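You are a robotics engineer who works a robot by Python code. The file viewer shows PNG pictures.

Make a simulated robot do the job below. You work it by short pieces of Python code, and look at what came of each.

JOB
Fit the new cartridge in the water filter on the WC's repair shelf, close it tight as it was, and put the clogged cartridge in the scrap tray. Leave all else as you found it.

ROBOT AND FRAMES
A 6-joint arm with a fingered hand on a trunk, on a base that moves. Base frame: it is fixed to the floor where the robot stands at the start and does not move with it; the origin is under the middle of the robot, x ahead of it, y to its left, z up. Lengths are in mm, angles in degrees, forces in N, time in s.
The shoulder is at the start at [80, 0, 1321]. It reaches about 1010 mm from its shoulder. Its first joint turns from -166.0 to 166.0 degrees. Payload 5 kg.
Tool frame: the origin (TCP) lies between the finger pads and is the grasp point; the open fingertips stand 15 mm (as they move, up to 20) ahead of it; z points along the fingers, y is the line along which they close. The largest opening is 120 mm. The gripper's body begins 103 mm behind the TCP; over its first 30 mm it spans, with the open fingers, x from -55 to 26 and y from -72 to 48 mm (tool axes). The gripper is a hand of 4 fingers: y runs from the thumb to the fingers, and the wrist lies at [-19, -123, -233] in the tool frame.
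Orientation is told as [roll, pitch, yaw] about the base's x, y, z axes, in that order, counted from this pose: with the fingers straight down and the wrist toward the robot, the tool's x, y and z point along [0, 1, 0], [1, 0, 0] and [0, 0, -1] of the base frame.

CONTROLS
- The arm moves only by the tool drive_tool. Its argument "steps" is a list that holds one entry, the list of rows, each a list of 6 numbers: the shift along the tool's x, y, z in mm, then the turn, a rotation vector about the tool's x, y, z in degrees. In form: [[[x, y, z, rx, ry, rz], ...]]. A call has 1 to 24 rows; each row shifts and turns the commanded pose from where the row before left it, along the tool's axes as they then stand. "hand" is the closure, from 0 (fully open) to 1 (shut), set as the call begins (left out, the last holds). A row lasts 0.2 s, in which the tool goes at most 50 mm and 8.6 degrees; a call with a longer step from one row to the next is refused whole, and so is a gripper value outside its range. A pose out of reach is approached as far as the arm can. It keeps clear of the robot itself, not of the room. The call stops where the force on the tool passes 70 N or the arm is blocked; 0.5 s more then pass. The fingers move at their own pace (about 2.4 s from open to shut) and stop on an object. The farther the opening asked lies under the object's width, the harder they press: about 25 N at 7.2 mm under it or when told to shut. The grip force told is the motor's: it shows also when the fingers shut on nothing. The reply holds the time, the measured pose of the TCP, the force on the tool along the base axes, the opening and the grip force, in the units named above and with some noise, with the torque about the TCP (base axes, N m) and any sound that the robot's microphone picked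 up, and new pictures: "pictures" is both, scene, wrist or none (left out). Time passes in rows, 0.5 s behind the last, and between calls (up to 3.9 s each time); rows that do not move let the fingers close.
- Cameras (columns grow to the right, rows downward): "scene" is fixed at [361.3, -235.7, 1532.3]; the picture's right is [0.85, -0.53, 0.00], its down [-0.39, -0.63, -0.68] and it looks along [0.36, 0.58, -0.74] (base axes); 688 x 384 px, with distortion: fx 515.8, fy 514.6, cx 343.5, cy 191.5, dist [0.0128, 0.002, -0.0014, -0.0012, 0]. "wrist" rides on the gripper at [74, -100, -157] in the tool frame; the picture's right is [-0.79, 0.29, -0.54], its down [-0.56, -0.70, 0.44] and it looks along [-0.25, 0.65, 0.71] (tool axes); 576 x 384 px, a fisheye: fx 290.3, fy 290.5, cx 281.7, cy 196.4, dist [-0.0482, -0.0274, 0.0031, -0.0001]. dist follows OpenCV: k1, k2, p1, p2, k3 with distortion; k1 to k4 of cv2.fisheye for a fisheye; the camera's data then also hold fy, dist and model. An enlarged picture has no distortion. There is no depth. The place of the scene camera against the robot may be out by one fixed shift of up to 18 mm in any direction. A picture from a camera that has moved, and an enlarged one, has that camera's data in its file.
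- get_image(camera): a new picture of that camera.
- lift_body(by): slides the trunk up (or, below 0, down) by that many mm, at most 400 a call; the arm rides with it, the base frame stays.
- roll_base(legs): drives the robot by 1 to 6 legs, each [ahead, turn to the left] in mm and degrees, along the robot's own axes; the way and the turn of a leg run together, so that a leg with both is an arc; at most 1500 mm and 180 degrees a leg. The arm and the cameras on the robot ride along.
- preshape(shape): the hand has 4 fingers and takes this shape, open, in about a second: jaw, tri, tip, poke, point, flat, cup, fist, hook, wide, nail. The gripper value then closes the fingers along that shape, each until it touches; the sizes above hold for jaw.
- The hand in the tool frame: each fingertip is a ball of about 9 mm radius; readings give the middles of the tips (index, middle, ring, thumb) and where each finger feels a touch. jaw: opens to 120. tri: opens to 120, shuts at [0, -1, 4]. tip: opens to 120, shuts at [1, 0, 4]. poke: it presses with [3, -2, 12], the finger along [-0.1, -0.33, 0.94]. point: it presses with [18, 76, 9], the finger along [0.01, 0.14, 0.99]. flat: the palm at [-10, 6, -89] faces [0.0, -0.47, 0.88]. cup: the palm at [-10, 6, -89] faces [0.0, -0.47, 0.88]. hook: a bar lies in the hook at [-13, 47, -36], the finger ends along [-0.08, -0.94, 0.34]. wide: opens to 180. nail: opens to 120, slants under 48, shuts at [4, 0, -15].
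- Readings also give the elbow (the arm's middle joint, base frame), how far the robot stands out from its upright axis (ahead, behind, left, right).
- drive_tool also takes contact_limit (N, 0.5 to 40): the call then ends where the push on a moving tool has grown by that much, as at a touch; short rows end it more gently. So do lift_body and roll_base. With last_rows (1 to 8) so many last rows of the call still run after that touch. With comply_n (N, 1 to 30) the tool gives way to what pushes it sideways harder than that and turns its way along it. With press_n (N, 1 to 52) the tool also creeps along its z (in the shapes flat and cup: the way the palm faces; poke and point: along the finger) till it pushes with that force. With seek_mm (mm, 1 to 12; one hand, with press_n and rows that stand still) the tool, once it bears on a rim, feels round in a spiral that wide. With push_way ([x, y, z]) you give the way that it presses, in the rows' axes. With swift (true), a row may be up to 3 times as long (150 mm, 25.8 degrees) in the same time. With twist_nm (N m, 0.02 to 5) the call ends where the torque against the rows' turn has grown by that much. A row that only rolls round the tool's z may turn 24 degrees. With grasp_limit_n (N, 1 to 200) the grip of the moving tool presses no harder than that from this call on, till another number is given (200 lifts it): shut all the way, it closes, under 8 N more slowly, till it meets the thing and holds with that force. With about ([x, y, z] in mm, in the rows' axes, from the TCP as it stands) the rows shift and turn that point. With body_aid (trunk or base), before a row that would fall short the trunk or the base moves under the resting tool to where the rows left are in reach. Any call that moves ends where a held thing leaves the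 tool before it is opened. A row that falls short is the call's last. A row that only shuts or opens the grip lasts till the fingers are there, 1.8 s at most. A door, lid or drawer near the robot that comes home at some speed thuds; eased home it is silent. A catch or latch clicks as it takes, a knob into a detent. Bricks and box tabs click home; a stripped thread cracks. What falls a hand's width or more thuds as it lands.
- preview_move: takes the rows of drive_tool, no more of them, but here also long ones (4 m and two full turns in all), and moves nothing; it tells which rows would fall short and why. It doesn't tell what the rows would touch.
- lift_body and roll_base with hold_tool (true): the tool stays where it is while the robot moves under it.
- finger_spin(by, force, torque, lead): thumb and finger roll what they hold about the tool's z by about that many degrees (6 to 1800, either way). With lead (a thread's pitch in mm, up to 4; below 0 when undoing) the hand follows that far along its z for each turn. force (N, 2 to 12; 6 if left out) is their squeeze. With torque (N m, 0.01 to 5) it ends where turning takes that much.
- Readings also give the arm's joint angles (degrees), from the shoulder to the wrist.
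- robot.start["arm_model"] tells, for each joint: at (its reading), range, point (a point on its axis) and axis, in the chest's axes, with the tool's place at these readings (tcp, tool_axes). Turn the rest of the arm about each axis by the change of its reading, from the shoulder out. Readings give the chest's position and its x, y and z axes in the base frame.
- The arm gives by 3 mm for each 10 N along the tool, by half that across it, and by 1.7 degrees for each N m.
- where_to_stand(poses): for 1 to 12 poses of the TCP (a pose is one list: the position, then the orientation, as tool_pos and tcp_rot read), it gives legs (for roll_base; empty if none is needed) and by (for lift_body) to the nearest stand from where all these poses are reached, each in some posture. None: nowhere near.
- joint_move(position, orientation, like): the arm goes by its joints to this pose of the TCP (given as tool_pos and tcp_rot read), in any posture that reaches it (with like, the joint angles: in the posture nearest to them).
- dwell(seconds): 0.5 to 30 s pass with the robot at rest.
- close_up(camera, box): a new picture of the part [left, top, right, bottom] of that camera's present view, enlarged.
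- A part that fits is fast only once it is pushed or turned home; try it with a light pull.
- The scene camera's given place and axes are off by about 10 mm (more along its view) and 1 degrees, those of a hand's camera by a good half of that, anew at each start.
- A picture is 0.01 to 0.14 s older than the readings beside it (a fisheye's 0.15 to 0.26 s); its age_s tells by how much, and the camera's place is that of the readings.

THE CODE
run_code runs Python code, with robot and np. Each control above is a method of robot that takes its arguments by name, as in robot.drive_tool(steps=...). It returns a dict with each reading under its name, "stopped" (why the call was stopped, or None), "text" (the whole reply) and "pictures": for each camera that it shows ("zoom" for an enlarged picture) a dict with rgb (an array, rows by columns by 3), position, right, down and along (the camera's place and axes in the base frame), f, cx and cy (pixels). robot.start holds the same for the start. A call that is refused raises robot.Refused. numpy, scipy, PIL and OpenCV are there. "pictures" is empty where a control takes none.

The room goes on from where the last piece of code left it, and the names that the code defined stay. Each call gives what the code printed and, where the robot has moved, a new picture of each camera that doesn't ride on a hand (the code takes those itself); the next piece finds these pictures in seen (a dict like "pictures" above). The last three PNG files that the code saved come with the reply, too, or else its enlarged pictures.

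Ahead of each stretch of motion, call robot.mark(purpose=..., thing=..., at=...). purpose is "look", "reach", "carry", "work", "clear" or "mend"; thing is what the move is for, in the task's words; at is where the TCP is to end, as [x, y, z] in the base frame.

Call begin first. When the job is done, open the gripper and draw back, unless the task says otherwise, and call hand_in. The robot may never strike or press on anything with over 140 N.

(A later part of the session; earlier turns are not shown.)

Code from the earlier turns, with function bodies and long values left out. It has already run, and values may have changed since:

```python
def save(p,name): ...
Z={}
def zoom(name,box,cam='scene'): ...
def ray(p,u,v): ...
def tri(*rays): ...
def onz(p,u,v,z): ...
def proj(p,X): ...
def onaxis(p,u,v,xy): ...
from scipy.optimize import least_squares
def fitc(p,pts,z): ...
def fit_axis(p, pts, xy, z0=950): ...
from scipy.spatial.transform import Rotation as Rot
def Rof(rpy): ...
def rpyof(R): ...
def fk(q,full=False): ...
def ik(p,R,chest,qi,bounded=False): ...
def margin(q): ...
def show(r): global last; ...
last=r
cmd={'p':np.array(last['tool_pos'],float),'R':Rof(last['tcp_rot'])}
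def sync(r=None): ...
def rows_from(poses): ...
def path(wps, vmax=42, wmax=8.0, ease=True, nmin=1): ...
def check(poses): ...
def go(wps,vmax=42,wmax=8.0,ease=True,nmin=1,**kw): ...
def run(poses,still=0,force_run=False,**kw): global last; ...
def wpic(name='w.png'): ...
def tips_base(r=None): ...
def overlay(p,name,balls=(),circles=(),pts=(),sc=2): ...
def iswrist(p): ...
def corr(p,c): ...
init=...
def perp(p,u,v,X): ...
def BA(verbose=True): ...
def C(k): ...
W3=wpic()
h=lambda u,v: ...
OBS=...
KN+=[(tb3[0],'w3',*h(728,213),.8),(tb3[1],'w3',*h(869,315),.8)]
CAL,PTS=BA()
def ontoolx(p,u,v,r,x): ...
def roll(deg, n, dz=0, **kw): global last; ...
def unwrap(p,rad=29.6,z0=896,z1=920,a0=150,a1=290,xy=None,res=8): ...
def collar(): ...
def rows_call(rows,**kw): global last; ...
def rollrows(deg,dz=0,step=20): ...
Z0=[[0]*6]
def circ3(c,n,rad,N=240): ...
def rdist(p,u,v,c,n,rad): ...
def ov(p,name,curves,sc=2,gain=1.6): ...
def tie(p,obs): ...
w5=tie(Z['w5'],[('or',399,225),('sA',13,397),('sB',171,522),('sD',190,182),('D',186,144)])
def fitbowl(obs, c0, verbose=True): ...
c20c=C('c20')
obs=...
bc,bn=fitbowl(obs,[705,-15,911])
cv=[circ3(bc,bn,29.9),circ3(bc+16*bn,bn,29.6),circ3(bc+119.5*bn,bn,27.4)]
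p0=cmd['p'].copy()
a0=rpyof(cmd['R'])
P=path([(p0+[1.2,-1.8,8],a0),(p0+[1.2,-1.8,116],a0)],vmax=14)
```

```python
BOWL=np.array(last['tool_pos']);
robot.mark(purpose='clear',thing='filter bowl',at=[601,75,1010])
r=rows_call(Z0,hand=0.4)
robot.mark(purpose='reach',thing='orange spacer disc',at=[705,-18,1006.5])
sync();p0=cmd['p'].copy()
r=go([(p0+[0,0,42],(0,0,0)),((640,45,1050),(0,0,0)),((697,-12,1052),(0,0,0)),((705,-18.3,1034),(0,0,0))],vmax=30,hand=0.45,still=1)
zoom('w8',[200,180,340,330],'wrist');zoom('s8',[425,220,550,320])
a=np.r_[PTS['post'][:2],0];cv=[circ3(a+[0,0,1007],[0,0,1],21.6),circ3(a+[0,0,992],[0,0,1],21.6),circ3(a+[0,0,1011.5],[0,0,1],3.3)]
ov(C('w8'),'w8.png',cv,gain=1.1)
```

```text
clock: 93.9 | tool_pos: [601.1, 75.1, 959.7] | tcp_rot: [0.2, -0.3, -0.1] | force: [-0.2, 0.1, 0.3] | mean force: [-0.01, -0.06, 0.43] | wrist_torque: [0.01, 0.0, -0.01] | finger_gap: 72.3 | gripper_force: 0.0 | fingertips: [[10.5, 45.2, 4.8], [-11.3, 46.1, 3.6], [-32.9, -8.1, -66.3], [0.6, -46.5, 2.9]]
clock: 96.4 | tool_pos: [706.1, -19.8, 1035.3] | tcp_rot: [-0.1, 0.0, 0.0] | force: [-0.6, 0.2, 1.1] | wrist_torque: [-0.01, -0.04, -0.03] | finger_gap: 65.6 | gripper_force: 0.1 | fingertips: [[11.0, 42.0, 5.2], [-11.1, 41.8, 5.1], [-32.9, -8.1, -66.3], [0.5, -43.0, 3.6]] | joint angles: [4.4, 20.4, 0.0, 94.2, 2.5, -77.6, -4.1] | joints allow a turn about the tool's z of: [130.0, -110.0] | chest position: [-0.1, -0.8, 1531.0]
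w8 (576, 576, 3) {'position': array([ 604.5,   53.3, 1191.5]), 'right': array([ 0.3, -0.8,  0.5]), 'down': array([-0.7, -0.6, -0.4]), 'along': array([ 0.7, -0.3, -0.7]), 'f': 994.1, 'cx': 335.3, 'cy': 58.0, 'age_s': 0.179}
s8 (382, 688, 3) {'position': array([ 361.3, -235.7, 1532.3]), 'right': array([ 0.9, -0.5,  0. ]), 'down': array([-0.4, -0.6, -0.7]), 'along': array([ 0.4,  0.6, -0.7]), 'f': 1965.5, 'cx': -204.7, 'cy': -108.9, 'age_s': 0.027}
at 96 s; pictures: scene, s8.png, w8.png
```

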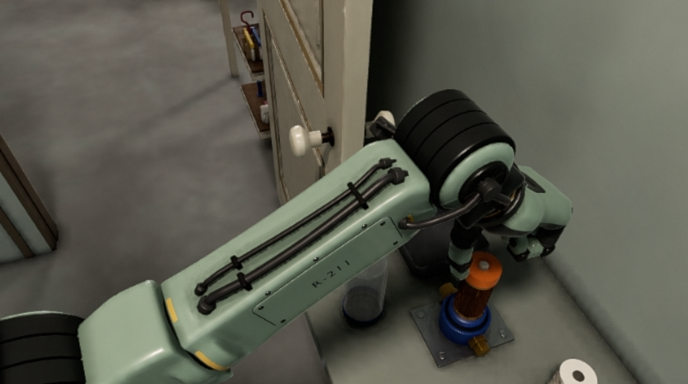

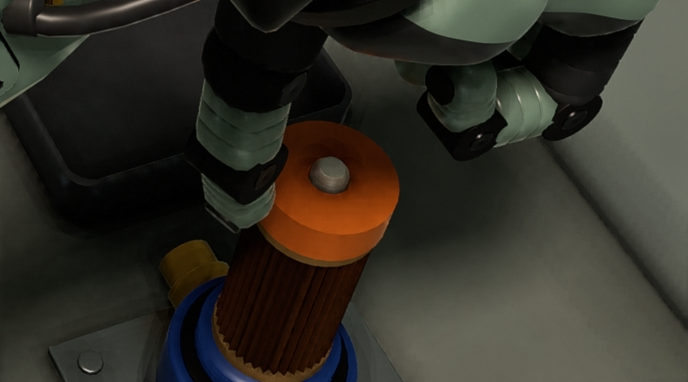

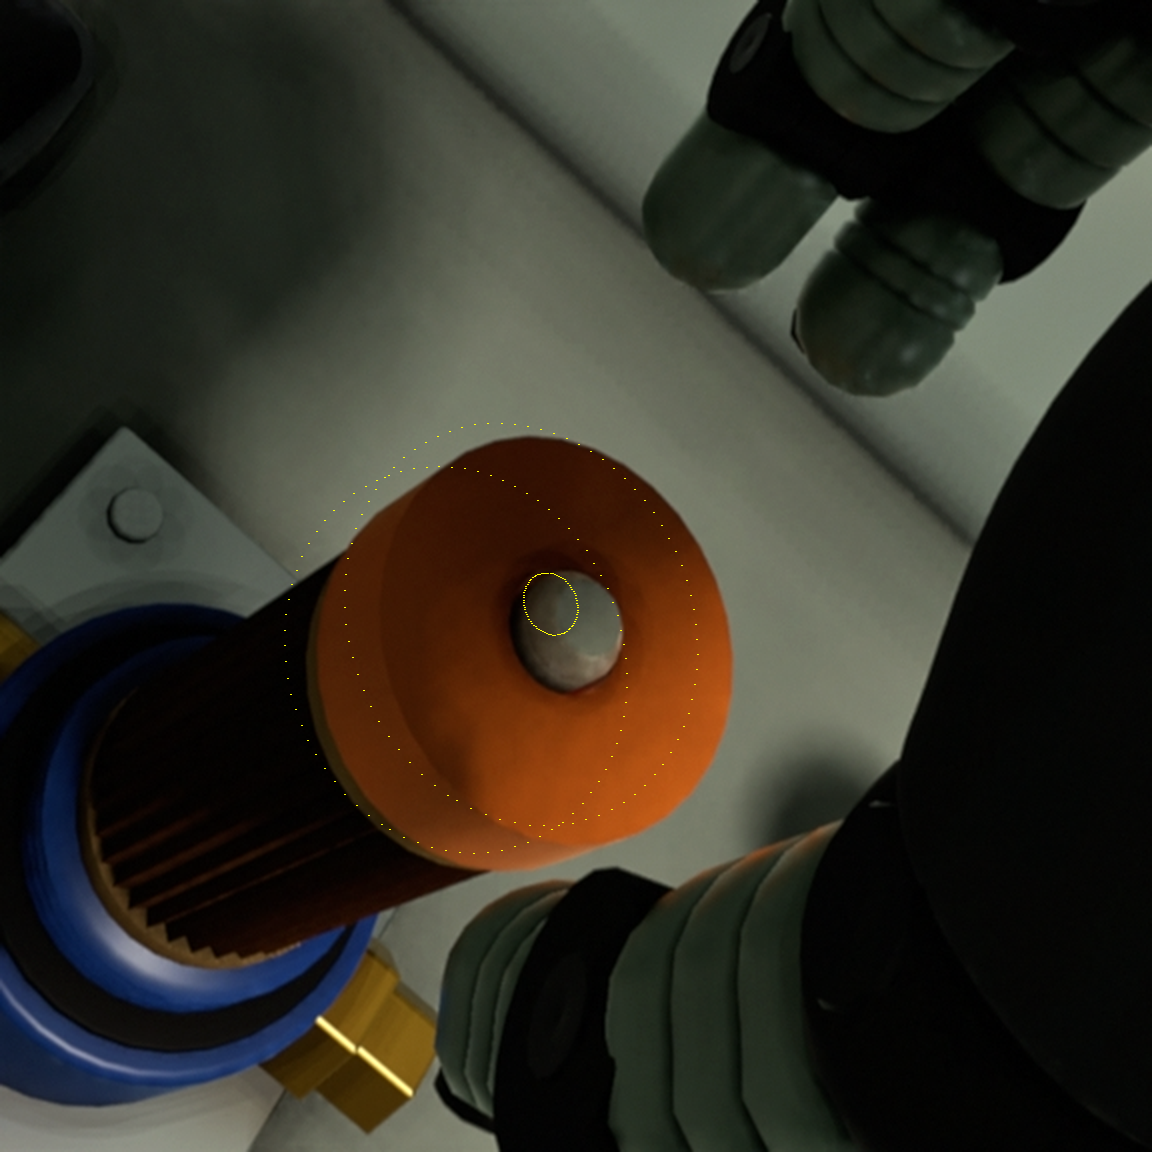

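```python
r8=last;tb8=tips_base(r8)
OBS+=[('post','w8',*h(585,620)),('or','w8',*h(567,631)),('sD','w8',*h(136,515)),('D','w8',*h(125,428)),
('post','w5',*h(820,443)),('or','w5',*h(800,449)),('sA','w5',*h(26,794)),('sB','w5',*h(342,1045)),('sD','w5',*h(381,364)),('D','w5',*h(370,289)),
('post','w4',453,159),('or','w4',447,162),('sA','w4',227,138),('A','w4',223,107),('sB','w4',128,257),('B','w4',84,265),('sC','w4',311,391),('C','w4',316,434)]
KN+=[(tb8[0],'w8',*h(717,215),.8),(tb8[1],'w8',*h(872,320),.8)]
def BA(verbose=True):
    names=list(init);views=sorted({o[1] for o in OBS if iswrist(Z[o[1]])})
    grp={k:tuple(np.round(Z[k]['position'],1)) for k in {o[1] for o in OBS}|{k[1] for k in KN}}
    G=sorted({grp[k] for k in views})
    def f(x):
        c=x[:12];P={n:x[12+3*i:15+3*i] for i,n in enumerate(names)};vo=x[12+3*len(names):].reshape(-1,6)
        C0={k:corr(Z[k],c) for k in grp};Cc={}
        for k in grp:
            w=dict(C0[k])
            if grp[k] in G:
                v=vo[G.index(grp[k])];Rr=Rot.from_rotvec(np.radians(v[3:])).as_matrix()
                w['position']=w['position']+v[:3]
                for a in('right','down','along'): w[a]=Rr@w[a]
            Cc[k]=w
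        res=[]
        for n,k,u,v in OBS:
            e,L=perp(Cc[k],u,v,P[n]);res+=list(e/max(0.3,1.2*L/Z[k]['f']))
        for X,k,u,v,s in KN:
            e,L=perp(C0[k],u,v,X);res+=list(e/(s if iswrist(Z[k]) else 2))
        res+=list(c[:3]/10)+list(c[3:6]/1)+list(c[6:9]/4)+list(c[9:12]/.6)+list((vo/np.array([1.3]*3+[.25]*3)).ravel())
        res+=list((P['post'][:2]-P['or'][:2])/.6)
        res+=[(P[n][2]-P['A'][2])/.2 for n in 'BCD']+[(P[n][2]-P['sA'][2])/.2 for n in('sB','sC','sD')]
        for a,b in(('A','C'),('B','D'),('sA','sC'),('sB','sD')): res+=list(((P[a]+P[b])[:2]/2-P['post'][:2])/.3)
        return np.array(res)
    x0=np.r_[CAL,np.concatenate([PTS.get(n,init[n]) for n in names]),np.zeros(6*len(G))]
    s=least_squares(f,x0,loss='soft_l1',f_scale=2);x=s.x
    P={n:x[12+3*i:15+3*i] for i,n in enumerate(names)}
    with np.printoptions(precision=2):
        print('cost',s.cost,'cal',x[:12])
        for g,v in zip(G,x[12+3*len(names):].reshape(-1,6)): print([k for k in grp if grp[k]==g],v)
    for n in names: print(n,P[n])
    return x[:12],P
OBS=[o for o in OBS if o[0]!='shelf'];init.pop('shelf')
CAL,PTS=BA()
def intool(p,u,v,r,zbase):
    X=onz(C(p),u,v,zbase);return Rof(r['tcp_rot']).T@(X-np.array(r['tool_pos']))
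print(intool('w8',*h(567,631),r8,1007))
```

```text
cost 38.931499904532956 cal [ 0.43  6.29  7.14  0.51  0.57 -1.14 -1.86 -0.95  1.91  0.49  0.02 -0.12]
['wa'] [-0.15  0.01  0.04 -0.03  0.03 -0.04]
['w1'] [ 0.45  0.05  0.25 -0.06 -0.09  0.07]
['w5'] [ 0.37  0.65 -0.13 -0.09  0.09 -0.48]
['w8'] [-0.16  0.92 -0.38  0.19 -0.05  0.06]
['w2', 'w2f'] [ 0.08 -1.    2.39 -0.22  0.09  0.12]
['w4'] [-0.25  0.16 -1.23  0.1   0.07  0.08]
['w3'] [-0.98  0.67  0.22 -0.05 -0.08  0.08]
post [ 705.   -19.1 1011.3]
or [ 705.1  -19.1 1007.2]
A [655.1  35.6 863.3]
B [638.5 -52.1 863.3]
C [754.9 -74.  863.3]
D [771.7  14.1 863.3]
sA [663.8  21.9 865.1]
sB [651.8 -43.  865.1]
sC [746.1 -60.5 865.1]
sD [758.2   5.  865.1]
new [ 740.2 -165.9  939.5]
[-1.3 -0.7 28.3]
at 96 s; pictures: none, as the robot has not moved
```

```python
sync();p0=cmd['p'].copy()
r=go([(p0+[-1.0,-1.2,-28.5],(0,0,0))],vmax=12)
r=rows_call(Z0*2,hand=1.0,grasp_limit_n=10)
zoom('w9',[200,180,340,330],'wrist');zoom('s9',[440,230,540,310])
```

```text
clock: 97.5 | tool_pos: [702.9, -20.9, 1005.8] | tcp_rot: [-0.1, -0.1, 0.0] | force: [0.1, -0.1, -0.3] | wrist_torque: [-0.01, 0.03, 0.01] | finger_gap: 65.6 | gripper_force: 0.0 | fingertips: [[11.0, 42.0, 5.2], [-11.1, 41.8, 5.1], [-32.9, -8.1, -66.3], [0.5, -43.0, 3.6]] | joint angles: [4.4, 18.9, 0.0, 91.3, 2.6, -73.2, -4.3] | joints allow a turn about the tool's z of: [130.0, -100.0] | chest position: [0.0, -0.6, 1531.0]
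clock: 99.8 | tool_pos: [703.1, -20.8, 1005.8] | tcp_rot: [-0.1, -0.1, 0.0] | force: [2.3, 0.2, -0.7] | mean force: [1.12, 0.08, -0.19] | wrist_torque: [0.0, -0.05, 0.01] | finger_gap: 36.8 | gripper_force: 10.5 | fingertips: [[11.2, 27.5, 4.5], [-11.6, 26.1, 5.5], [-32.4, -6.3, -74.5], [0.0, -28.6, 2.8]] | touch: [[8.8, 21.6, 5.1], [-7.8, 20.1, 4.8], -, [1.8, -19.6, 3.1]]
w9 (576, 576, 3) {'position': array([ 604.4,   54.8, 1162.2]), 'right': array([ 0.3, -0.8,  0.5]), 'down': array([-0.7, -0.6, -0.4]), 'along': array([ 0.7, -0.3, -0.7]), 'f': 994.1, 'cx': 335.3, 'cy': 58.0, 'age_s': 0.197}
s9 (382, 688, 3) {'position': array([ 361.3, -235.7, 1532.3]), 'right': array([ 0.9, -0.5,  0. ]), 'down': array([-0.4, -0.6, -0.7]), 'along': array([ 0.4,  0.6, -0.7]), 'f': 2457.8, 'cx': -354.1, 'cy': -184.2, 'age_s': 0.045}
at 100 s; pictures: scene, w9.png, s9.png
```

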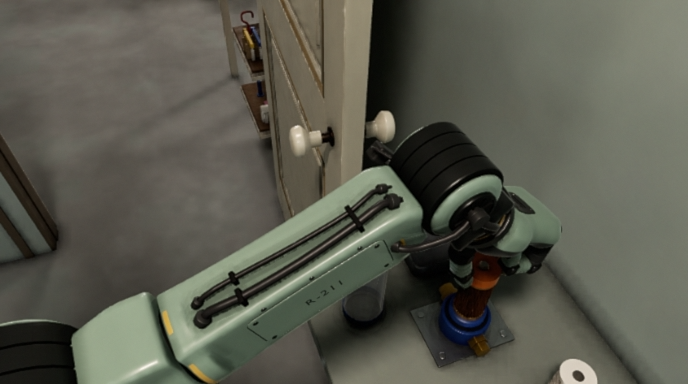

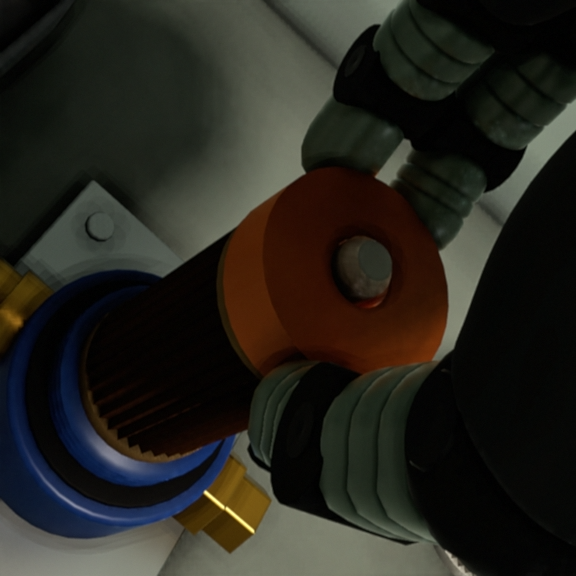

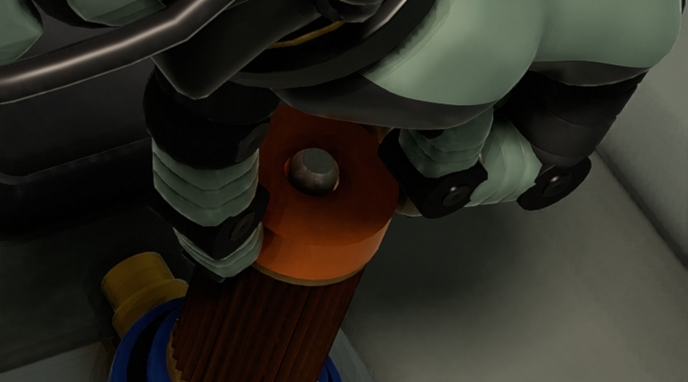

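```python
r9=last
robot.mark(purpose='carry',thing='orange spacer disc',at=[610,-115,874])
sync();p0=cmd['p'].copy()
r=go([(p0+[0.6,0,36],(0,0,0))],vmax=10)
zoom('w10',[200,180,340,330],'wrist');zoom('s10',[425,220,550,340])
```

```text
clock: 101.4 | tool_pos: [703.9, -20.4, 1041.7] | tcp_rot: [0.1, 0.4, -0.1] | force: [0.1, -0.8, -0.9] | wrist_torque: [0.0, -0.02, 0.01] | finger_gap: 37.0 | gripper_force: 7.4 | fingertips: [[11.2, 27.5, 4.5], [-11.6, 26.1, 5.5], [-33.7, -5.0, -76.8], [0.7, -29.0, 2.4]] | touch: [[8.9, 20.5, 4.8], [-8.3, 19.0, 4.5], -, [1.4, -21.4, 3.0]] | joint angles: [4.5, 20.8, 0.0, 94.9, 2.7, -79.0, -4.0] | joints allow a turn about the tool's z of: [130.0, -110.0] | chest position: [0.5, -0.7, 1530.8]
w10 (576, 576, 3) {'position': array([ 605.9,   53.3, 1200. ]), 'right': array([ 0.3, -0.8,  0.5]), 'down': array([-0.7, -0.6, -0.4]), 'along': array([ 0.7, -0.3, -0.7]), 'f': 994.1, 'cx': 335.3, 'cy': 58.0, 'age_s': 0.197}
s10 (382, 688, 3) {'position': array([ 361.3, -235.7, 1532.3]), 'right': array([ 0.9, -0.5,  0. ]), 'down': array([-0.4, -0.6, -0.7]), 'along': array([ 0.4,  0.6, -0.7]), 'f': 1638.5, 'cx': -113.4, 'cy': -90.8, 'age_s': 0.046}
at 101 s; pictures: scene, w10.png, s10.png
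```

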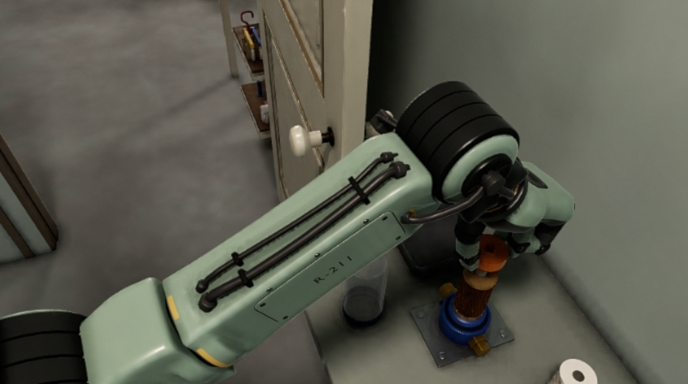

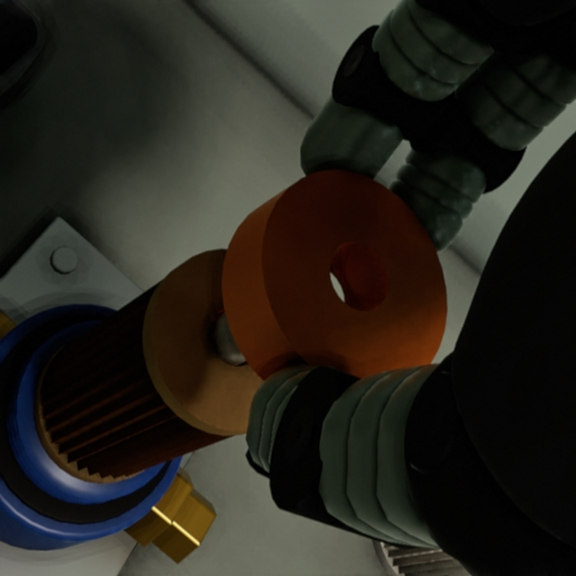

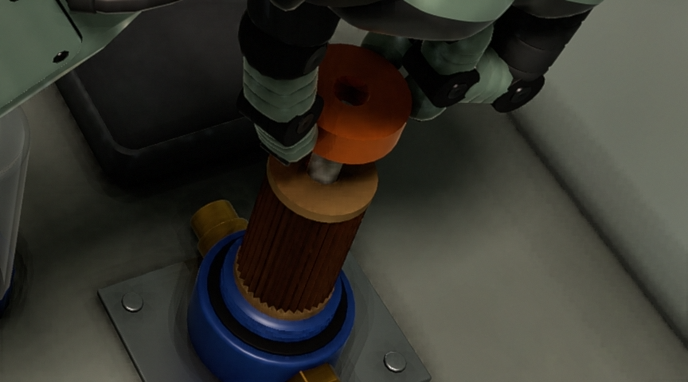

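```python
sync()
r=go([((650,-72,1030),(0,0,0)),((608,-108,960),(0,0,0)),((605,-110,883),(0,0,0))],vmax=32)
r=go([((605,-110,869),(0,0,0))],vmax=2.5,ease=False,contact_limit=2.5)
zoom('w11',[200,180,340,330],'wrist');W11=wpic()
```

```text
clock: 103.7 | tool_pos: [605.4, -109.5, 882.7] | tcp_rot: [-0.1, -0.1, 0.0] | force: [0.4, -0.4, -0.1] | wrist_torque: [0.0, 0.03, 0.01] | finger_gap: 35.9 | gripper_force: 7.3 | fingertips: [[11.4, 27.0, 5.2], [-10.3, 25.1, 3.8], [-33.7, -5.0, -76.8], [0.5, -28.6, 2.9]] | touch: [[8.2, 20.8, 4.6], [-8.2, 18.6, 3.7], -, [1.3, -21.2, 3.4]] | joint angles: [17.8, 5.9, 0.0, 88.3, 12.4, -59.0, -20.9] | joints allow a turn about the tool's z of: [150.0, -110.0] | chest position: [-0.5, 0.1, 1530.4]
clock: 105.3 | tool_pos: [605.3, -108.9, 877.0] | tcp_rot: [-0.1, -0.1, 0.0] | force: [0.4, 0.4, 1.1] | wrist_torque: [0.0, 0.08, 0.03] | finger_gap: 35.1 | gripper_force: 8.4 | fingertips: [[11.4, 27.0, 5.2], [-10.3, 25.1, 3.8], [-33.7, -5.0, -76.8], [1.4, -28.8, 4.2]] | touch: [[9.7, 21.6, 4.5], [-8.1, 19.2, 3.6], -, [2.0, -22.5, 6.4]] | joint angles: [17.7, 6.1, 0.0, 86.8, 12.4, -57.8, -21.1] | joints allow a turn about the tool's z of: [150.0, -100.0] | chest position: [-0.6, 0.0, 1530.4] | stopped in row 6: the force on the tool changed by as much as was asked; the commanded pose now lies on the row's line, as far along as the tool got
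w11 (576, 576, 3) {'position': array([ 506.4,  -35.4, 1031.3]), 'right': array([ 0.3, -0.8,  0.5]), 'down': array([-0.7, -0.6, -0.4]), 'along': array([ 0.7, -0.3, -0.7]), 'f': 994.1, 'cx': 335.3, 'cy': 58.0, 'age_s': 0.176}
at 105 s; pictures: scene, w11.png, w.png
```

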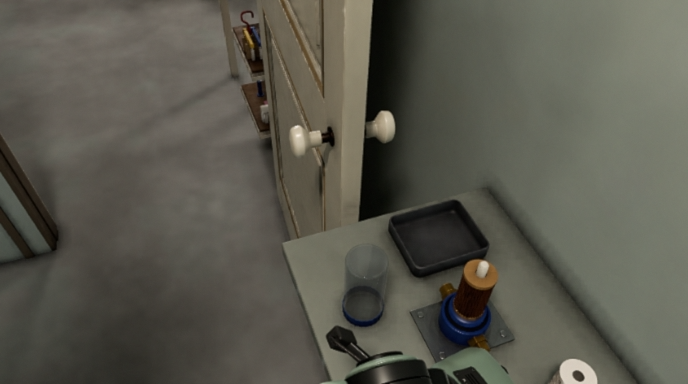

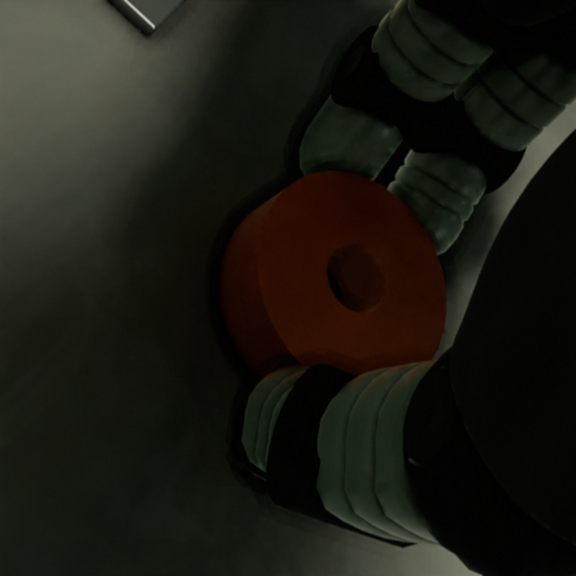

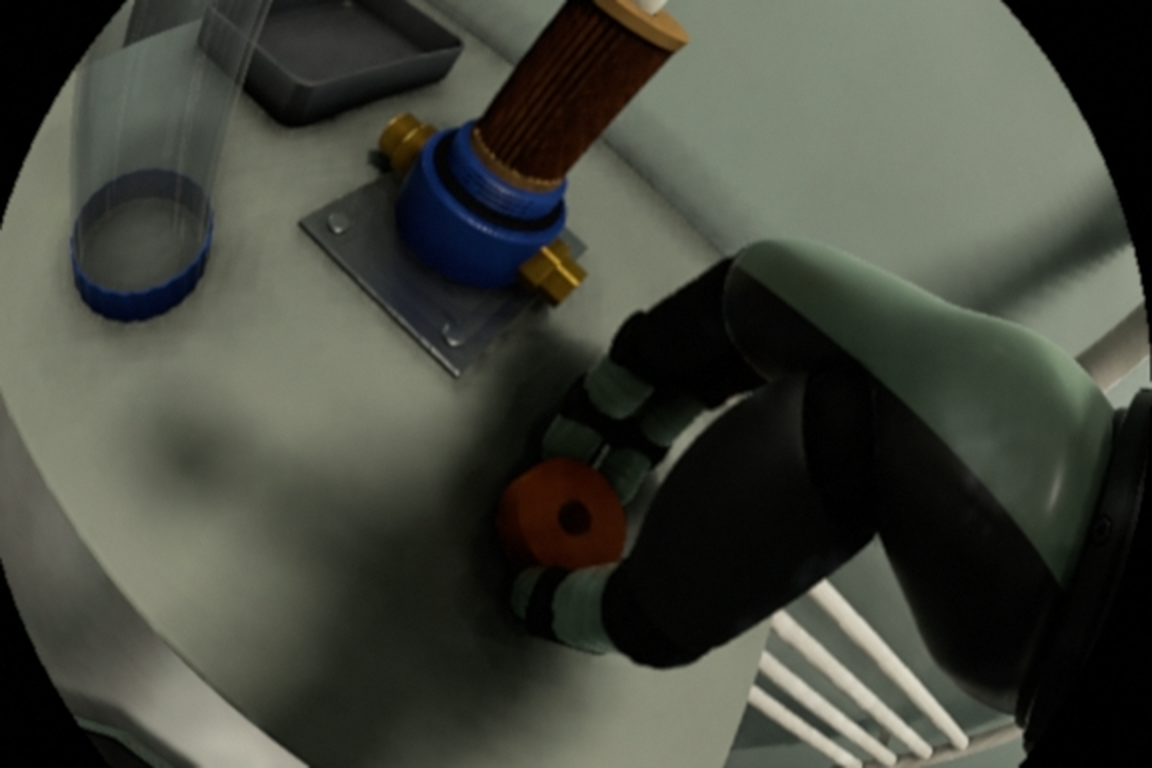

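```python
DISC=np.array(last['tool_pos'])
robot.mark(purpose='clear',thing='orange spacer disc',at=[605,-109,920])
r=rows_call(Z0,hand=0.46)
Z['w12']=robot.close_up(camera='wrist',box=[200,180,340,330])['pictures']['zoom'];r12=last
robot.mark(purpose='reach',thing='clogged cartridge',at=[704.5,-19.5,981])
sync();p0=cmd['p'].copy()
r=go([(p0+[0,0,45],(0,0,0)),((625,-88,1010),(0,0,0)),((680,-40,1045),(0,0,0)),((704.5,-19.5,1030),(0,0,0))],vmax=34,still=1)
zoom('w13',[200,180,340,330],'wrist');save(Z['w12'],'w12.png')
a=np.r_[PTS['post'][:2],0];cv=[circ3(a+[0,0,992],[0,0,1],21.6),circ3(a+[0,0,1011.3],[0,0,1],3.3)]
ov(C('w13'),'w13.png',cv,gain=1.2)
```

```text
clock: 107.2 | tool_pos: [605.4, -108.9, 876.7] | tcp_rot: [-0.1, -0.1, 0.0] | force: [-0.8, -0.2, 0.9] | mean force: [0.31, -0.09, 1.15] | wrist_torque: [0.03, 0.05, 0.0] | finger_gap: 64.6 | gripper_force: 8.3 | fingertips: [[12.1, 40.4, 5.2], [-11.2, 41.3, 5.1], [-33.4, -7.9, -66.0], [0.0, -43.4, 3.3]] | touch: [-, -, -, [4.3, -47.5, 14.6]]
clock: 108.0 | tool_pos: [606.4, -109.3, 878.9] | tcp_rot: [-0.1, -0.2, 0.0] | force: [-0.2, 0.2, 0.1] | wrist_torque: [0.0, 0.0, 0.02] | finger_gap: 63.6 | gripper_force: 0.0 | fingertips: [[11.7, 41.2, 4.7], [-10.9, 41.8, 3.8], [-33.1, -7.9, -65.3], [0.2, -42.6, 2.8]] | joint angles: [17.7, 6.0, 0.0, 87.3, 12.4, -58.0, -21.0] | joints allow a turn about the tool's z of: [150.0, -100.0] | chest position: [0.8, -1.3, 1530.3] | stopped in row 2: the held thing left the tool; the commanded pose is now the measured one
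w13 (576, 576, 3) {'position': array([ 507. ,  -35.2, 1034.5]), 'right': array([ 0.3, -0.8,  0.5]), 'down': array([-0.7, -0.6, -0.4]), 'along': array([ 0.7, -0.3, -0.7]), 'f': 994.1, 'cx': 335.3, 'cy': 58.0, 'age_s': 0.174}
at 108 s; pictures: scene, w12.png, w13.png
```

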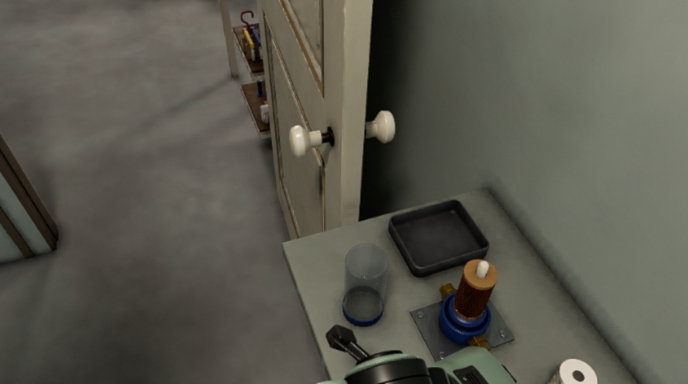

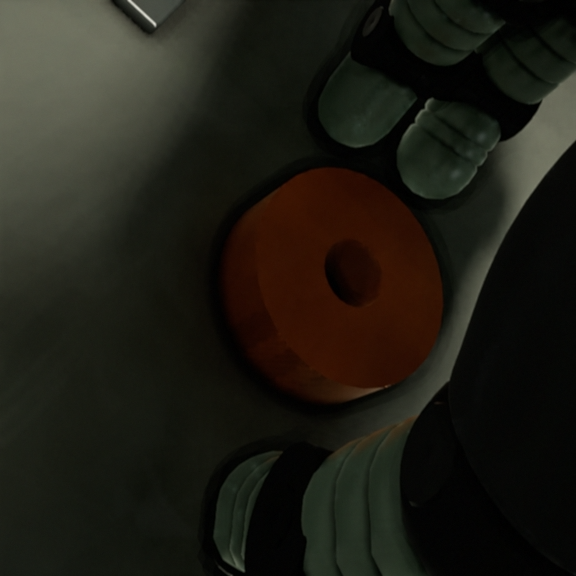

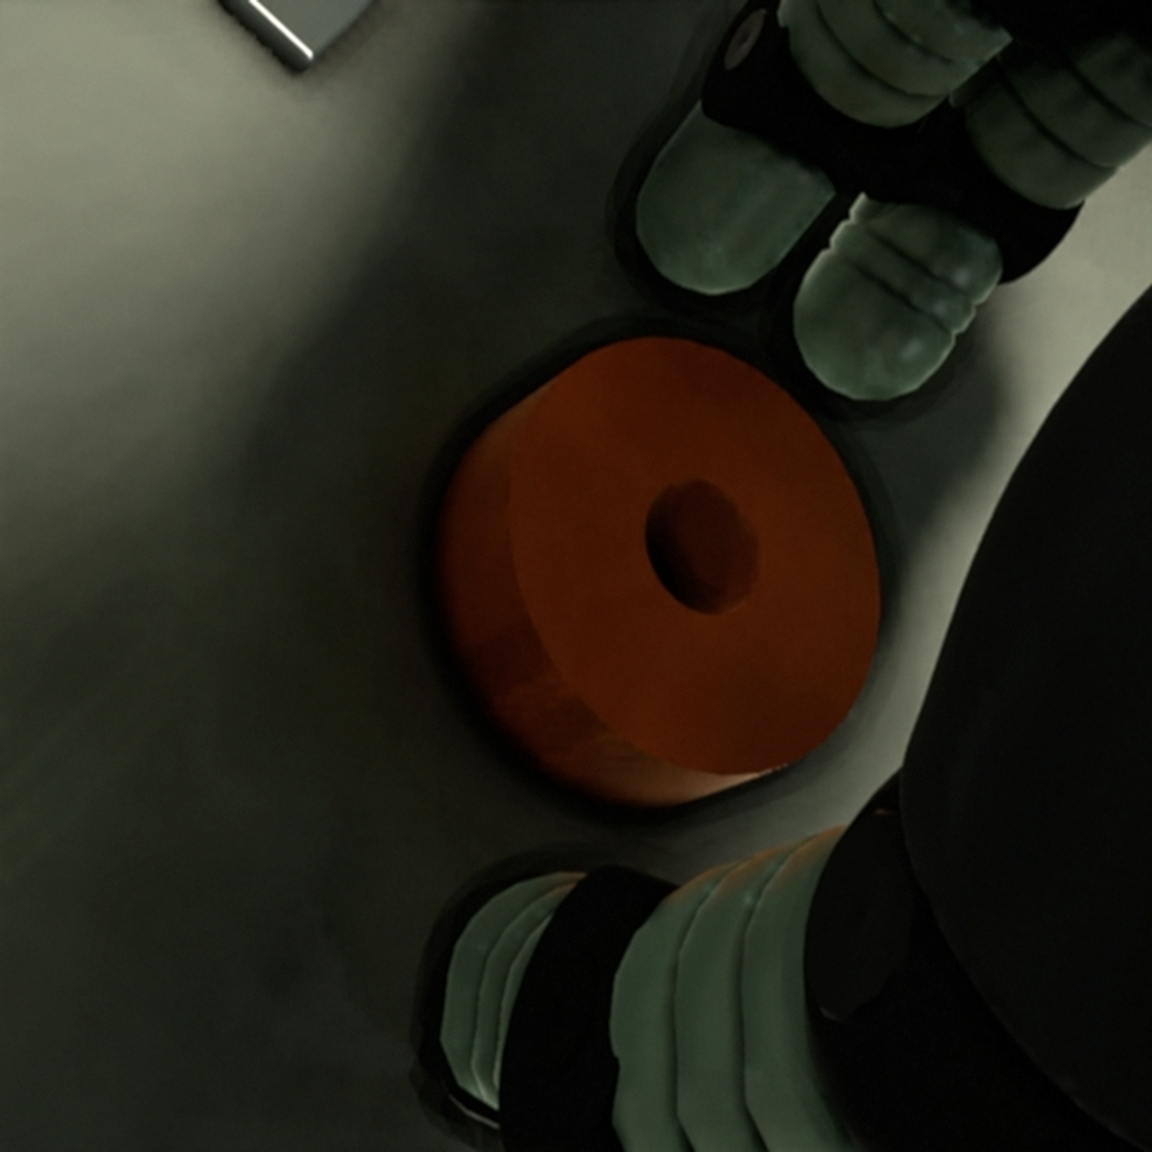

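```python
r13=last;Z['w13d']=Z['w13']
sync();p0=cmd['p'].copy()
r=go([(p0+[0,0,45],(0,0,0)),((625,-88,1010),(0,0,0)),((680,-40,1045),(0,0,0)),((704.5,-19.5,1030),(0,0,0))],vmax=34,still=1)
zoom('w14',[200,180,340,330],'wrist')
ov(C('w14'),'w14.png',cv,gain=1.2)
```

```text
clock: 110.4 | tool_pos: [704.7, -21.4, 1030.1] | tcp_rot: [0.2, 0.3, 0.0] | force: [0.8, 0.1, 0.2] | wrist_torque: [-0.01, -0.01, -0.02] | finger_gap: 64.0 | gripper_force: 0.1 | fingertips: [[11.7, 41.2, 4.7], [-10.9, 41.8, 3.8], [-33.1, -7.9, -65.3], [0.2, -42.6, 2.8]] | joint angles: [4.7, 20.2, 0.0, 93.5, 3.0, -77.0, -4.4] | joints allow a turn about the tool's z of: [130.0, -110.0] | chest position: [0.4, -1.2, 1530.3]
w14 (576, 576, 3) {'position': array([ 605.6,   52.1, 1186.6]), 'right': array([ 0.3, -0.8,  0.5]), 'down': array([-0.7, -0.6, -0.4]), 'along': array([ 0.7, -0.2, -0.7]), 'f': 994.1, 'cx': 335.3, 'cy': 58.0, 'age_s': 0.201}
at 110 s; pictures: scene, w14.png
```

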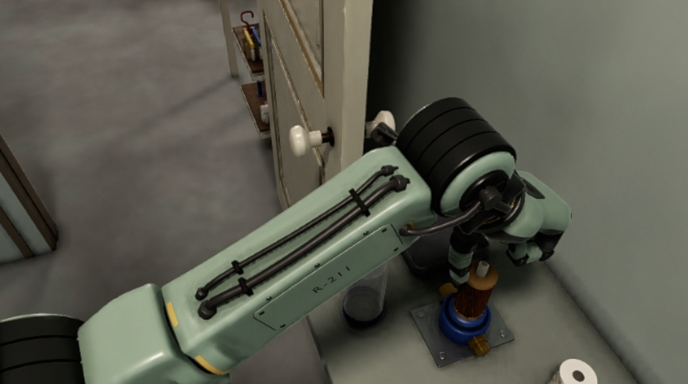

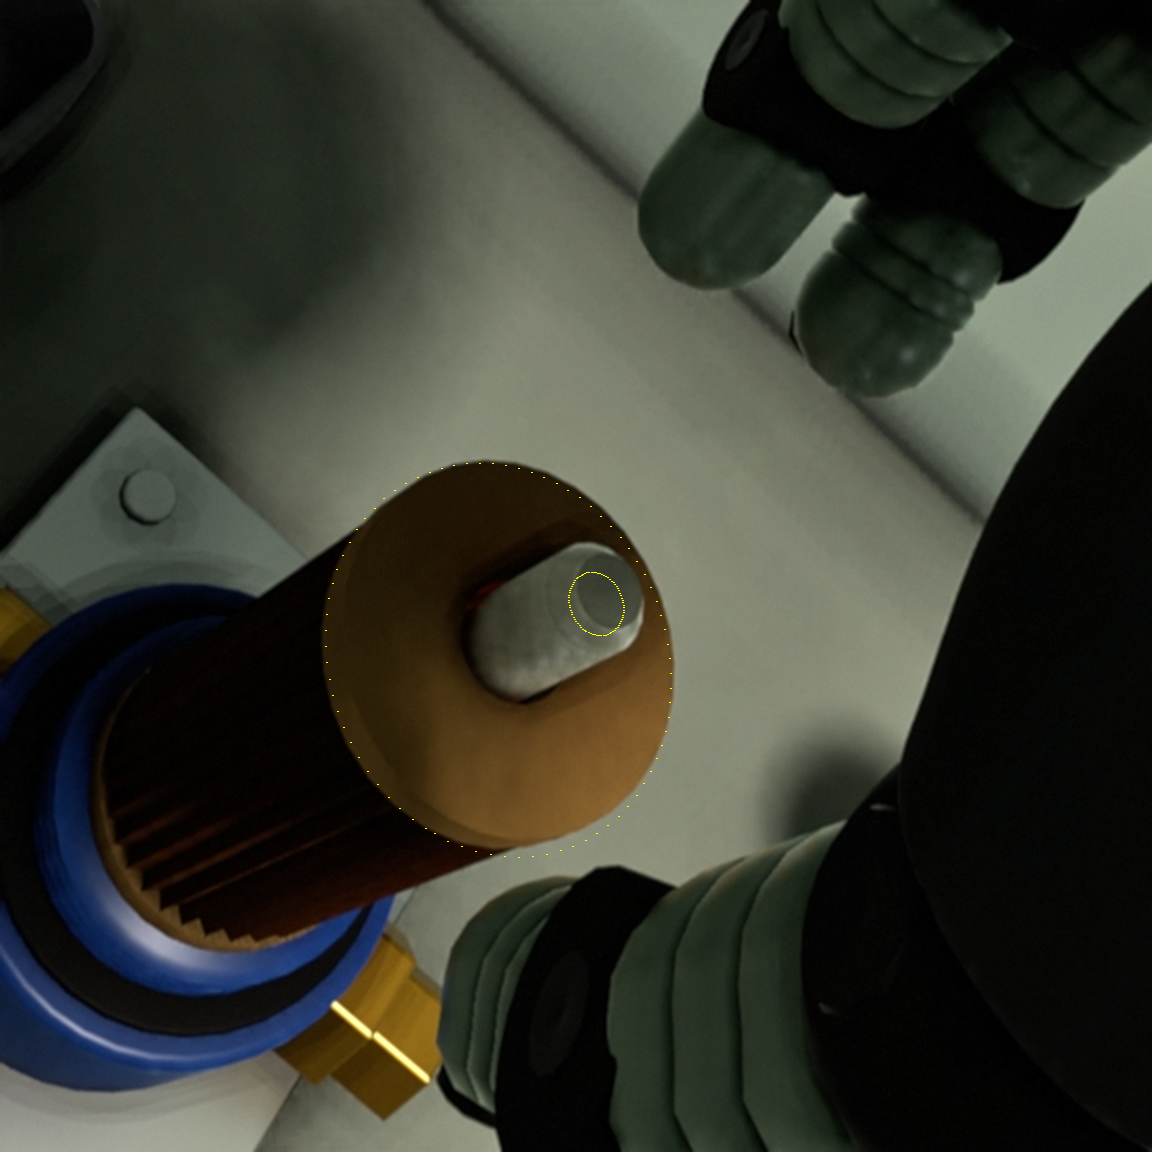

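```python
r14=last
t=intool('w14',*h(607,590),r14,1011.3);print(t)
X=onz(C('w14'),*h(607,590),1011.3);print(X)
sync();p0=cmd['p'].copy()
r=go([((X[0]-0.3,X[1],981),(0,0,0))],vmax=16)
r=rows_call(Z0*2,hand=1.0,grasp_limit_n=12)
zoom('w15',[160,180,340,350],'wrist')
```

```text
[ 1.6  2.5 18.8]
[ 707.1  -19.7 1011.3]
clock: 111.8 | tool_pos: [707.5, -18.7, 978.9] | tcp_rot: [-0.1, -0.1, -0.1] | force: [-0.4, 0.0, -0.6] | wrist_torque: [-0.01, 0.03, -0.01] | finger_gap: 64.0 | gripper_force: 0.0 | fingertips: [[11.7, 41.2, 4.7], [-10.9, 41.8, 3.8], [-33.1, -7.9, -65.3], [0.2, -42.6, 2.8]] | joint angles: [4.3, 18.8, 0.0, 87.0, 2.7, -68.8, -4.5] | joints allow a turn about the tool's z of: [120.0, -100.0] | chest position: [0.5, -1.1, 1530.3]
clock: 113.7 | tool_pos: [707.4, -18.8, 979.2] | tcp_rot: [-0.1, -0.2, -0.1] | force: [-0.3, 0.2, -0.1] | mean force: [0.16, -0.1, 0.13] | wrist_torque: [0.01, 0.01, 0.04] | finger_gap: 34.5 | gripper_force: 8.3 | fingertips: [[11.8, 23.7, 4.7], [-10.6, 22.8, 4.7], [-33.0, -8.2, -66.7], [0.5, -30.3, 2.8]] | touch: [[6.9, 18.1, 5.5], [-8.4, 16.7, 5.5], -, [-0.2, -21.5, 2.9]]
w15 (576, 576, 3) {'position': array([ 606.8,   53.4, 1136.2]), 'right': array([ 0.3, -0.8,  0.5]), 'down': array([-0.7, -0.6, -0.4]), 'along': array([ 0.7, -0.3, -0.7]), 'f': 769.4, 'cx': 398.3, 'cy': 59.6, 'age_s': 0.186}
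at 114 s; pictures: scene, w15.png
```

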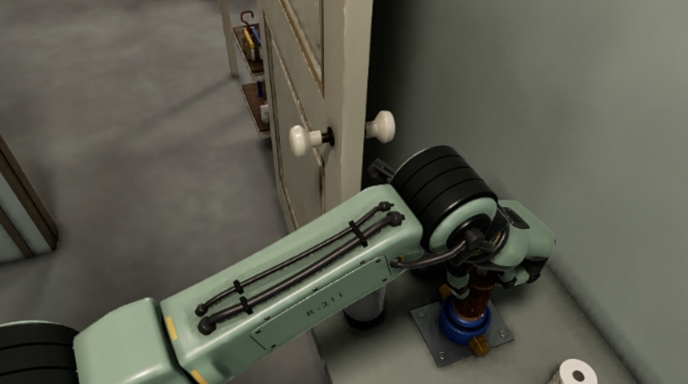

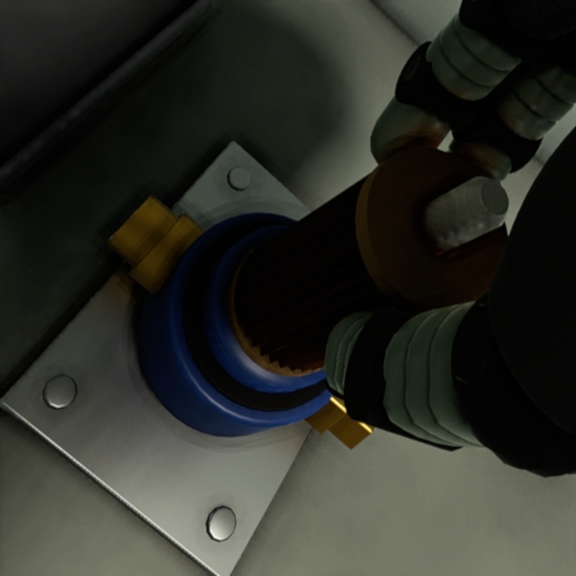

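```python
r15=last
robot.mark(purpose='carry',thing='clogged cartridge',at=[767,116,931])
sync();p0=cmd['p'].copy()
r=go([(p0+[0,0,118],rpyof(cmd['R']))],vmax=11)
zoom('w16',[160,180,340,350],'wrist');zoom('s16',[400,190,560,350])
```

```text
clock: 116.6 | tool_pos: [706.6, -16.8, 1096.2] | tcp_rot: [-0.1, -0.2, -0.1] | force: [0.1, 0.4, -1.0] | wrist_torque: [0.01, 0.02, 0.01] | finger_gap: 32.1 | gripper_force: 11.9 | fingertips: [[11.1, 23.3, 5.1], [-12.1, 23.3, 4.7], [-33.0, -5.4, -78.0], [-0.4, -29.3, 2.8]] | touch: [[7.4, 16.9, 4.8], [-8.1, 16.3, 5.1], -, [0.7, -21.7, 4.0]] | joint angles: [4.1, 23.9, 0.0, 99.8, 2.4, -86.6, -3.5] | joints allow a turn about the tool's z of: [90.0, -120.0] | chest position: [0.5, -1.1, 1530.3]
w16 (576, 576, 3) {'position': array([ 606.2,   55.7, 1255.1]), 'right': array([ 0.3, -0.8,  0.5]), 'down': array([-0.7, -0.6, -0.4]), 'along': array([ 0.7, -0.3, -0.7]), 'f': 769.4, 'cx': 398.3, 'cy': 59.6, 'age_s': 0.204}
s16 (382, 688, 3) {'position': array([ 361.3, -235.7, 1532.3]), 'right': array([ 0.9, -0.5,  0. ]), 'down': array([-0.4, -0.6, -0.7]), 'along': array([ 0.4,  0.6, -0.7]), 'f': 1229.6, 'cx': 18.7, 'cy': 3.4, 'age_s': 0.019}
at 117 s; pictures: scene, w16.png, s16.png
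```

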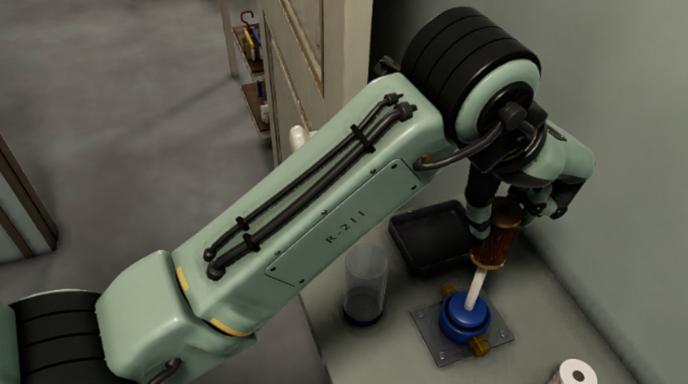

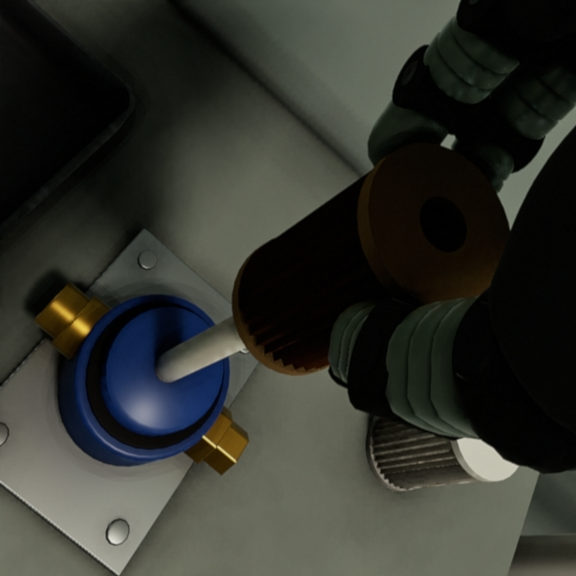

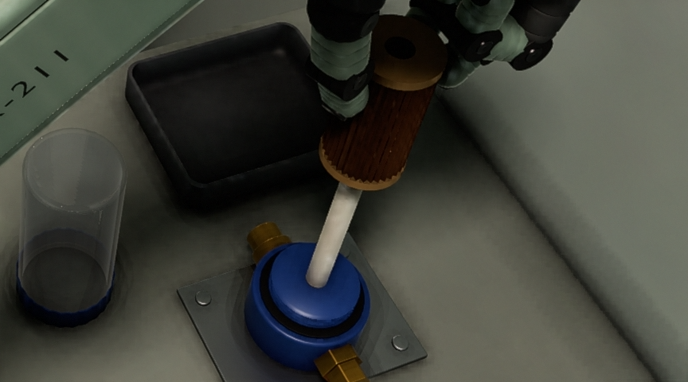

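```python
r16=last
sync()
r=go([((742,65,1088),(0,0,7)),((764,112,1020),(0,0,12)),((766,116,940),(0,0,12))],vmax=32)
r=go([((766,116,922),(0,0,12))],vmax=2.5,ease=False,contact_limit=2.5)
zoom('w17',[130,170,360,360],'wrist');zoom('s17',[370,170,530,300])
```

```text
clock: 119.1 | tool_pos: [765.5, 113.7, 940.8] | tcp_rot: [-0.1, 0.3, 12.1] | force: [0.1, 0.6, -1.0] | wrist_torque: [0.0, -0.03, 0.0] | finger_gap: 33.1 | gripper_force: 8.4 | fingertips: [[10.9, 22.7, 3.8], [-10.4, 22.7, 4.7], [-33.0, -5.4, -78.0], [0.1, -30.1, 2.5]] | touch: [[7.0, 17.6, 4.4], [-7.8, 16.8, 4.6], -, [-0.5, -21.2, 3.0]] | joint angles: [-7.0, 29.2, 0.0, 64.1, 3.5, -56.7, -6.2] | joints allow a turn about the tool's z of: [80.0, -50.0] | chest position: [0.6, -1.1, 1530.3]
clock: 120.9 | tool_pos: [764.2, 115.6, 931.9] | tcp_rot: [-0.1, 0.2, 12.1] | force: [0.3, 0.0, -0.7] | wrist_torque: [0.02, -0.04, -0.01] | finger_gap: 32.7 | gripper_force: 10.4 | fingertips: [[10.9, 22.7, 3.8], [-10.4, 22.7, 4.7], [-33.0, -5.4, -78.0], [0.0, -30.4, 4.4]] | touch: [[7.1, 16.7, 3.8], [-9.0, 16.4, 4.6], -, [0.0, -22.4, 3.9]] | joint angles: [-7.1, 29.4, 0.0, 62.2, 3.5, -55.0, -6.2] | joints allow a turn about the tool's z of: [70.0, -50.0] | chest position: [0.5, -1.1, 1530.3] | stopped in row 7: the force on the tool changed by as much as was asked; the commanded pose now lies on the row's line, as far along as the tool got
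w17 (576, 576, 3) {'position': array([ 652.4,  167.7, 1089.2]), 'right': array([ 0.4, -0.7,  0.5]), 'down': array([-0.6, -0.7, -0.4]), 'along': array([ 0.7, -0.1, -0.7]), 'f': 562.5, 'cx': 394.9, 'cy': 103.7, 'age_s': 0.199}
s17 (382, 688, 3) {'position': array([ 361.3, -235.7, 1532.3]), 'right': array([ 0.9, -0.5,  0. ]), 'down': array([-0.4, -0.6, -0.7]), 'along': array([ 0.4,  0.6, -0.7]), 'f': 1512.7, 'cx': 31.6, 'cy': 63.1, 'age_s': 0.014}
at 121 s; pictures: scene, w17.png, s17.png
```

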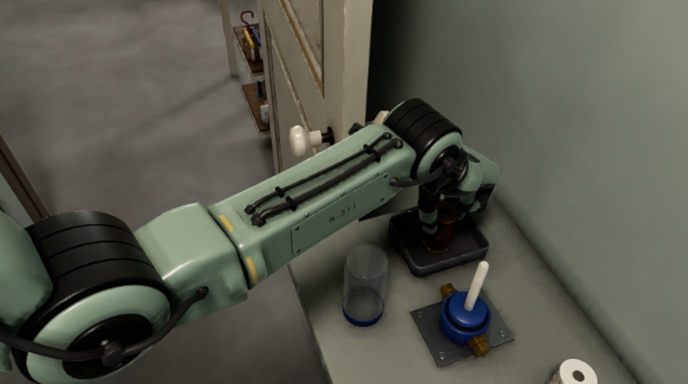

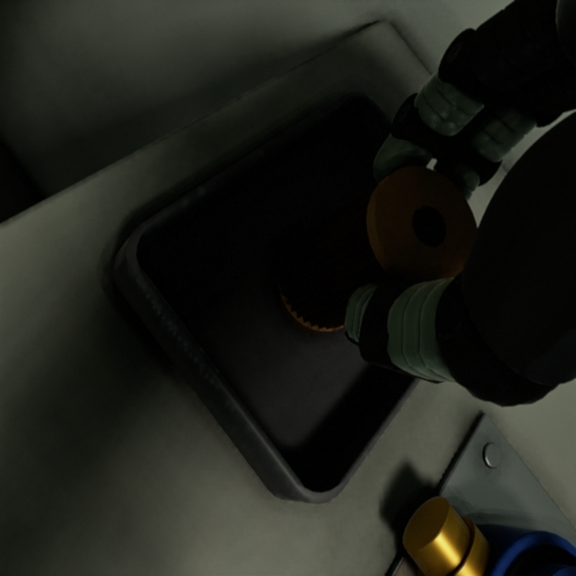

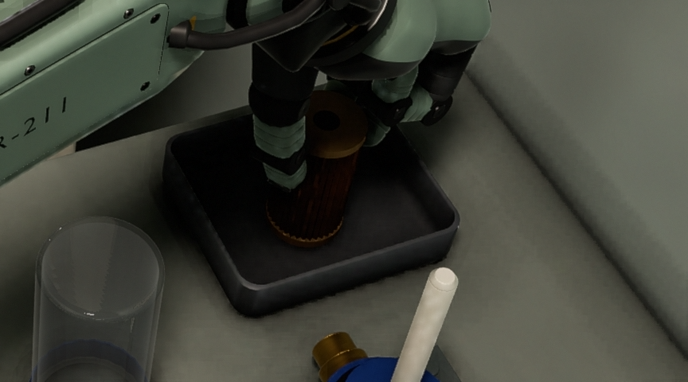

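```python
def vplane(p,u,v):
    o,d=ray(p,u,v);return o[:2],d[:2]/np.linalg.norm(d[:2])
def isect(a,b):
    t=np.linalg.solve(np.stack([a[1],-b[1]],1),b[0]-a[0]);return a[0]+t[0]*a[1]
print('rail',isect(vplane(C('w1'),470,360),vplane(C(W3),600/2,222/2)),isect(vplane(C('w1'),470,360),vplane(C(W3),800/2,40/2)))
print('wall',[onz(C(W3),u/2,v/2,861) for u,v in[(420,247),(200,405),(20,595)]])
```

```text
rail [ 736.6 -320.3] [ 730.2 -302.5]
wall [array([ 840.8, -269.8,  861. ]), array([881.5, -43.1, 861. ]), array([913.6, 143.4, 861. ])]
at 121 s; pictures: none, as the robot has not moved
```

```python
robot.mark(purpose='clear',thing='clogged cartridge',at=[764,116,985])
r=rows_call(Z0,hand=0.46)
robot.mark(purpose='reach',thing='new cartridge',at=[740,-166,927])
sync();p0=cmd['p'].copy()
r=go([(p0+[0,0,50],(0,0,12)),((758,70,1042),(0,0,8)),((746,-70,1046),(0,0,0)),((740.5,-158,1005),(0,0,0)),((740,-166,965),(0,0,0))],vmax=36,still=1)
zoom('w18',[180,180,340,340],'wrist')
cv=[circ3(PTS['new'],[0,0,1],21),circ3(PTS['new'],[0,0,1],6.8),circ3(PTS['new']-[0,0,79],[0,0,1],21)]
ov(C('w18'),'w18.png',cv,gain=1.1)
```

```text
clock: 122.5 | tool_pos: [764.1, 115.6, 931.9] | tcp_rot: [-0.1, 0.2, 12.1] | force: [-0.7, 1.0, 0.5] | mean force: [0.02, 0.0, 0.01] | wrist_torque: [0.02, -0.02, -0.02] | finger_gap: 64.8 | gripper_force: 0.1 | fingertips: [[10.6, 41.6, 5.0], [-10.9, 41.4, 4.9], [-32.9, -7.9, -66.0], [-0.1, -43.3, 3.8]]
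clock: 125.6 | tool_pos: [742.4, -166.9, 963.6] | tcp_rot: [-0.1, -0.2, 0.2] | force: [-1.0, 0.0, 0.0] | wrist_torque: [-0.01, 0.01, -0.01] | finger_gap: 65.1 | gripper_force: 0.0 | fingertips: [[10.6, 41.6, 5.0], [-10.9, 42.2, 5.2], [-32.9, -7.9, -66.0], [-0.1, -43.3, 3.8]] | joint angles: [19.1, 28.4, 0.0, 69.1, 12.8, -62.4, -21.5] | joints allow a turn about the tool's z of: [100.0, -50.0] | chest position: [-1.0, 0.4, 1530.1]
w18 (576, 576, 3) {'position': array([ 641.7,  -93. , 1118.6]), 'right': array([ 0.3, -0.8,  0.5]), 'down': array([-0.7, -0.6, -0.4]), 'along': array([ 0.7, -0.3, -0.7]), 'f': 897.4, 'cx': 371.3, 'cy': 53.3, 'age_s': 0.174}
at 126 s; pictures: scene, w18.png
```

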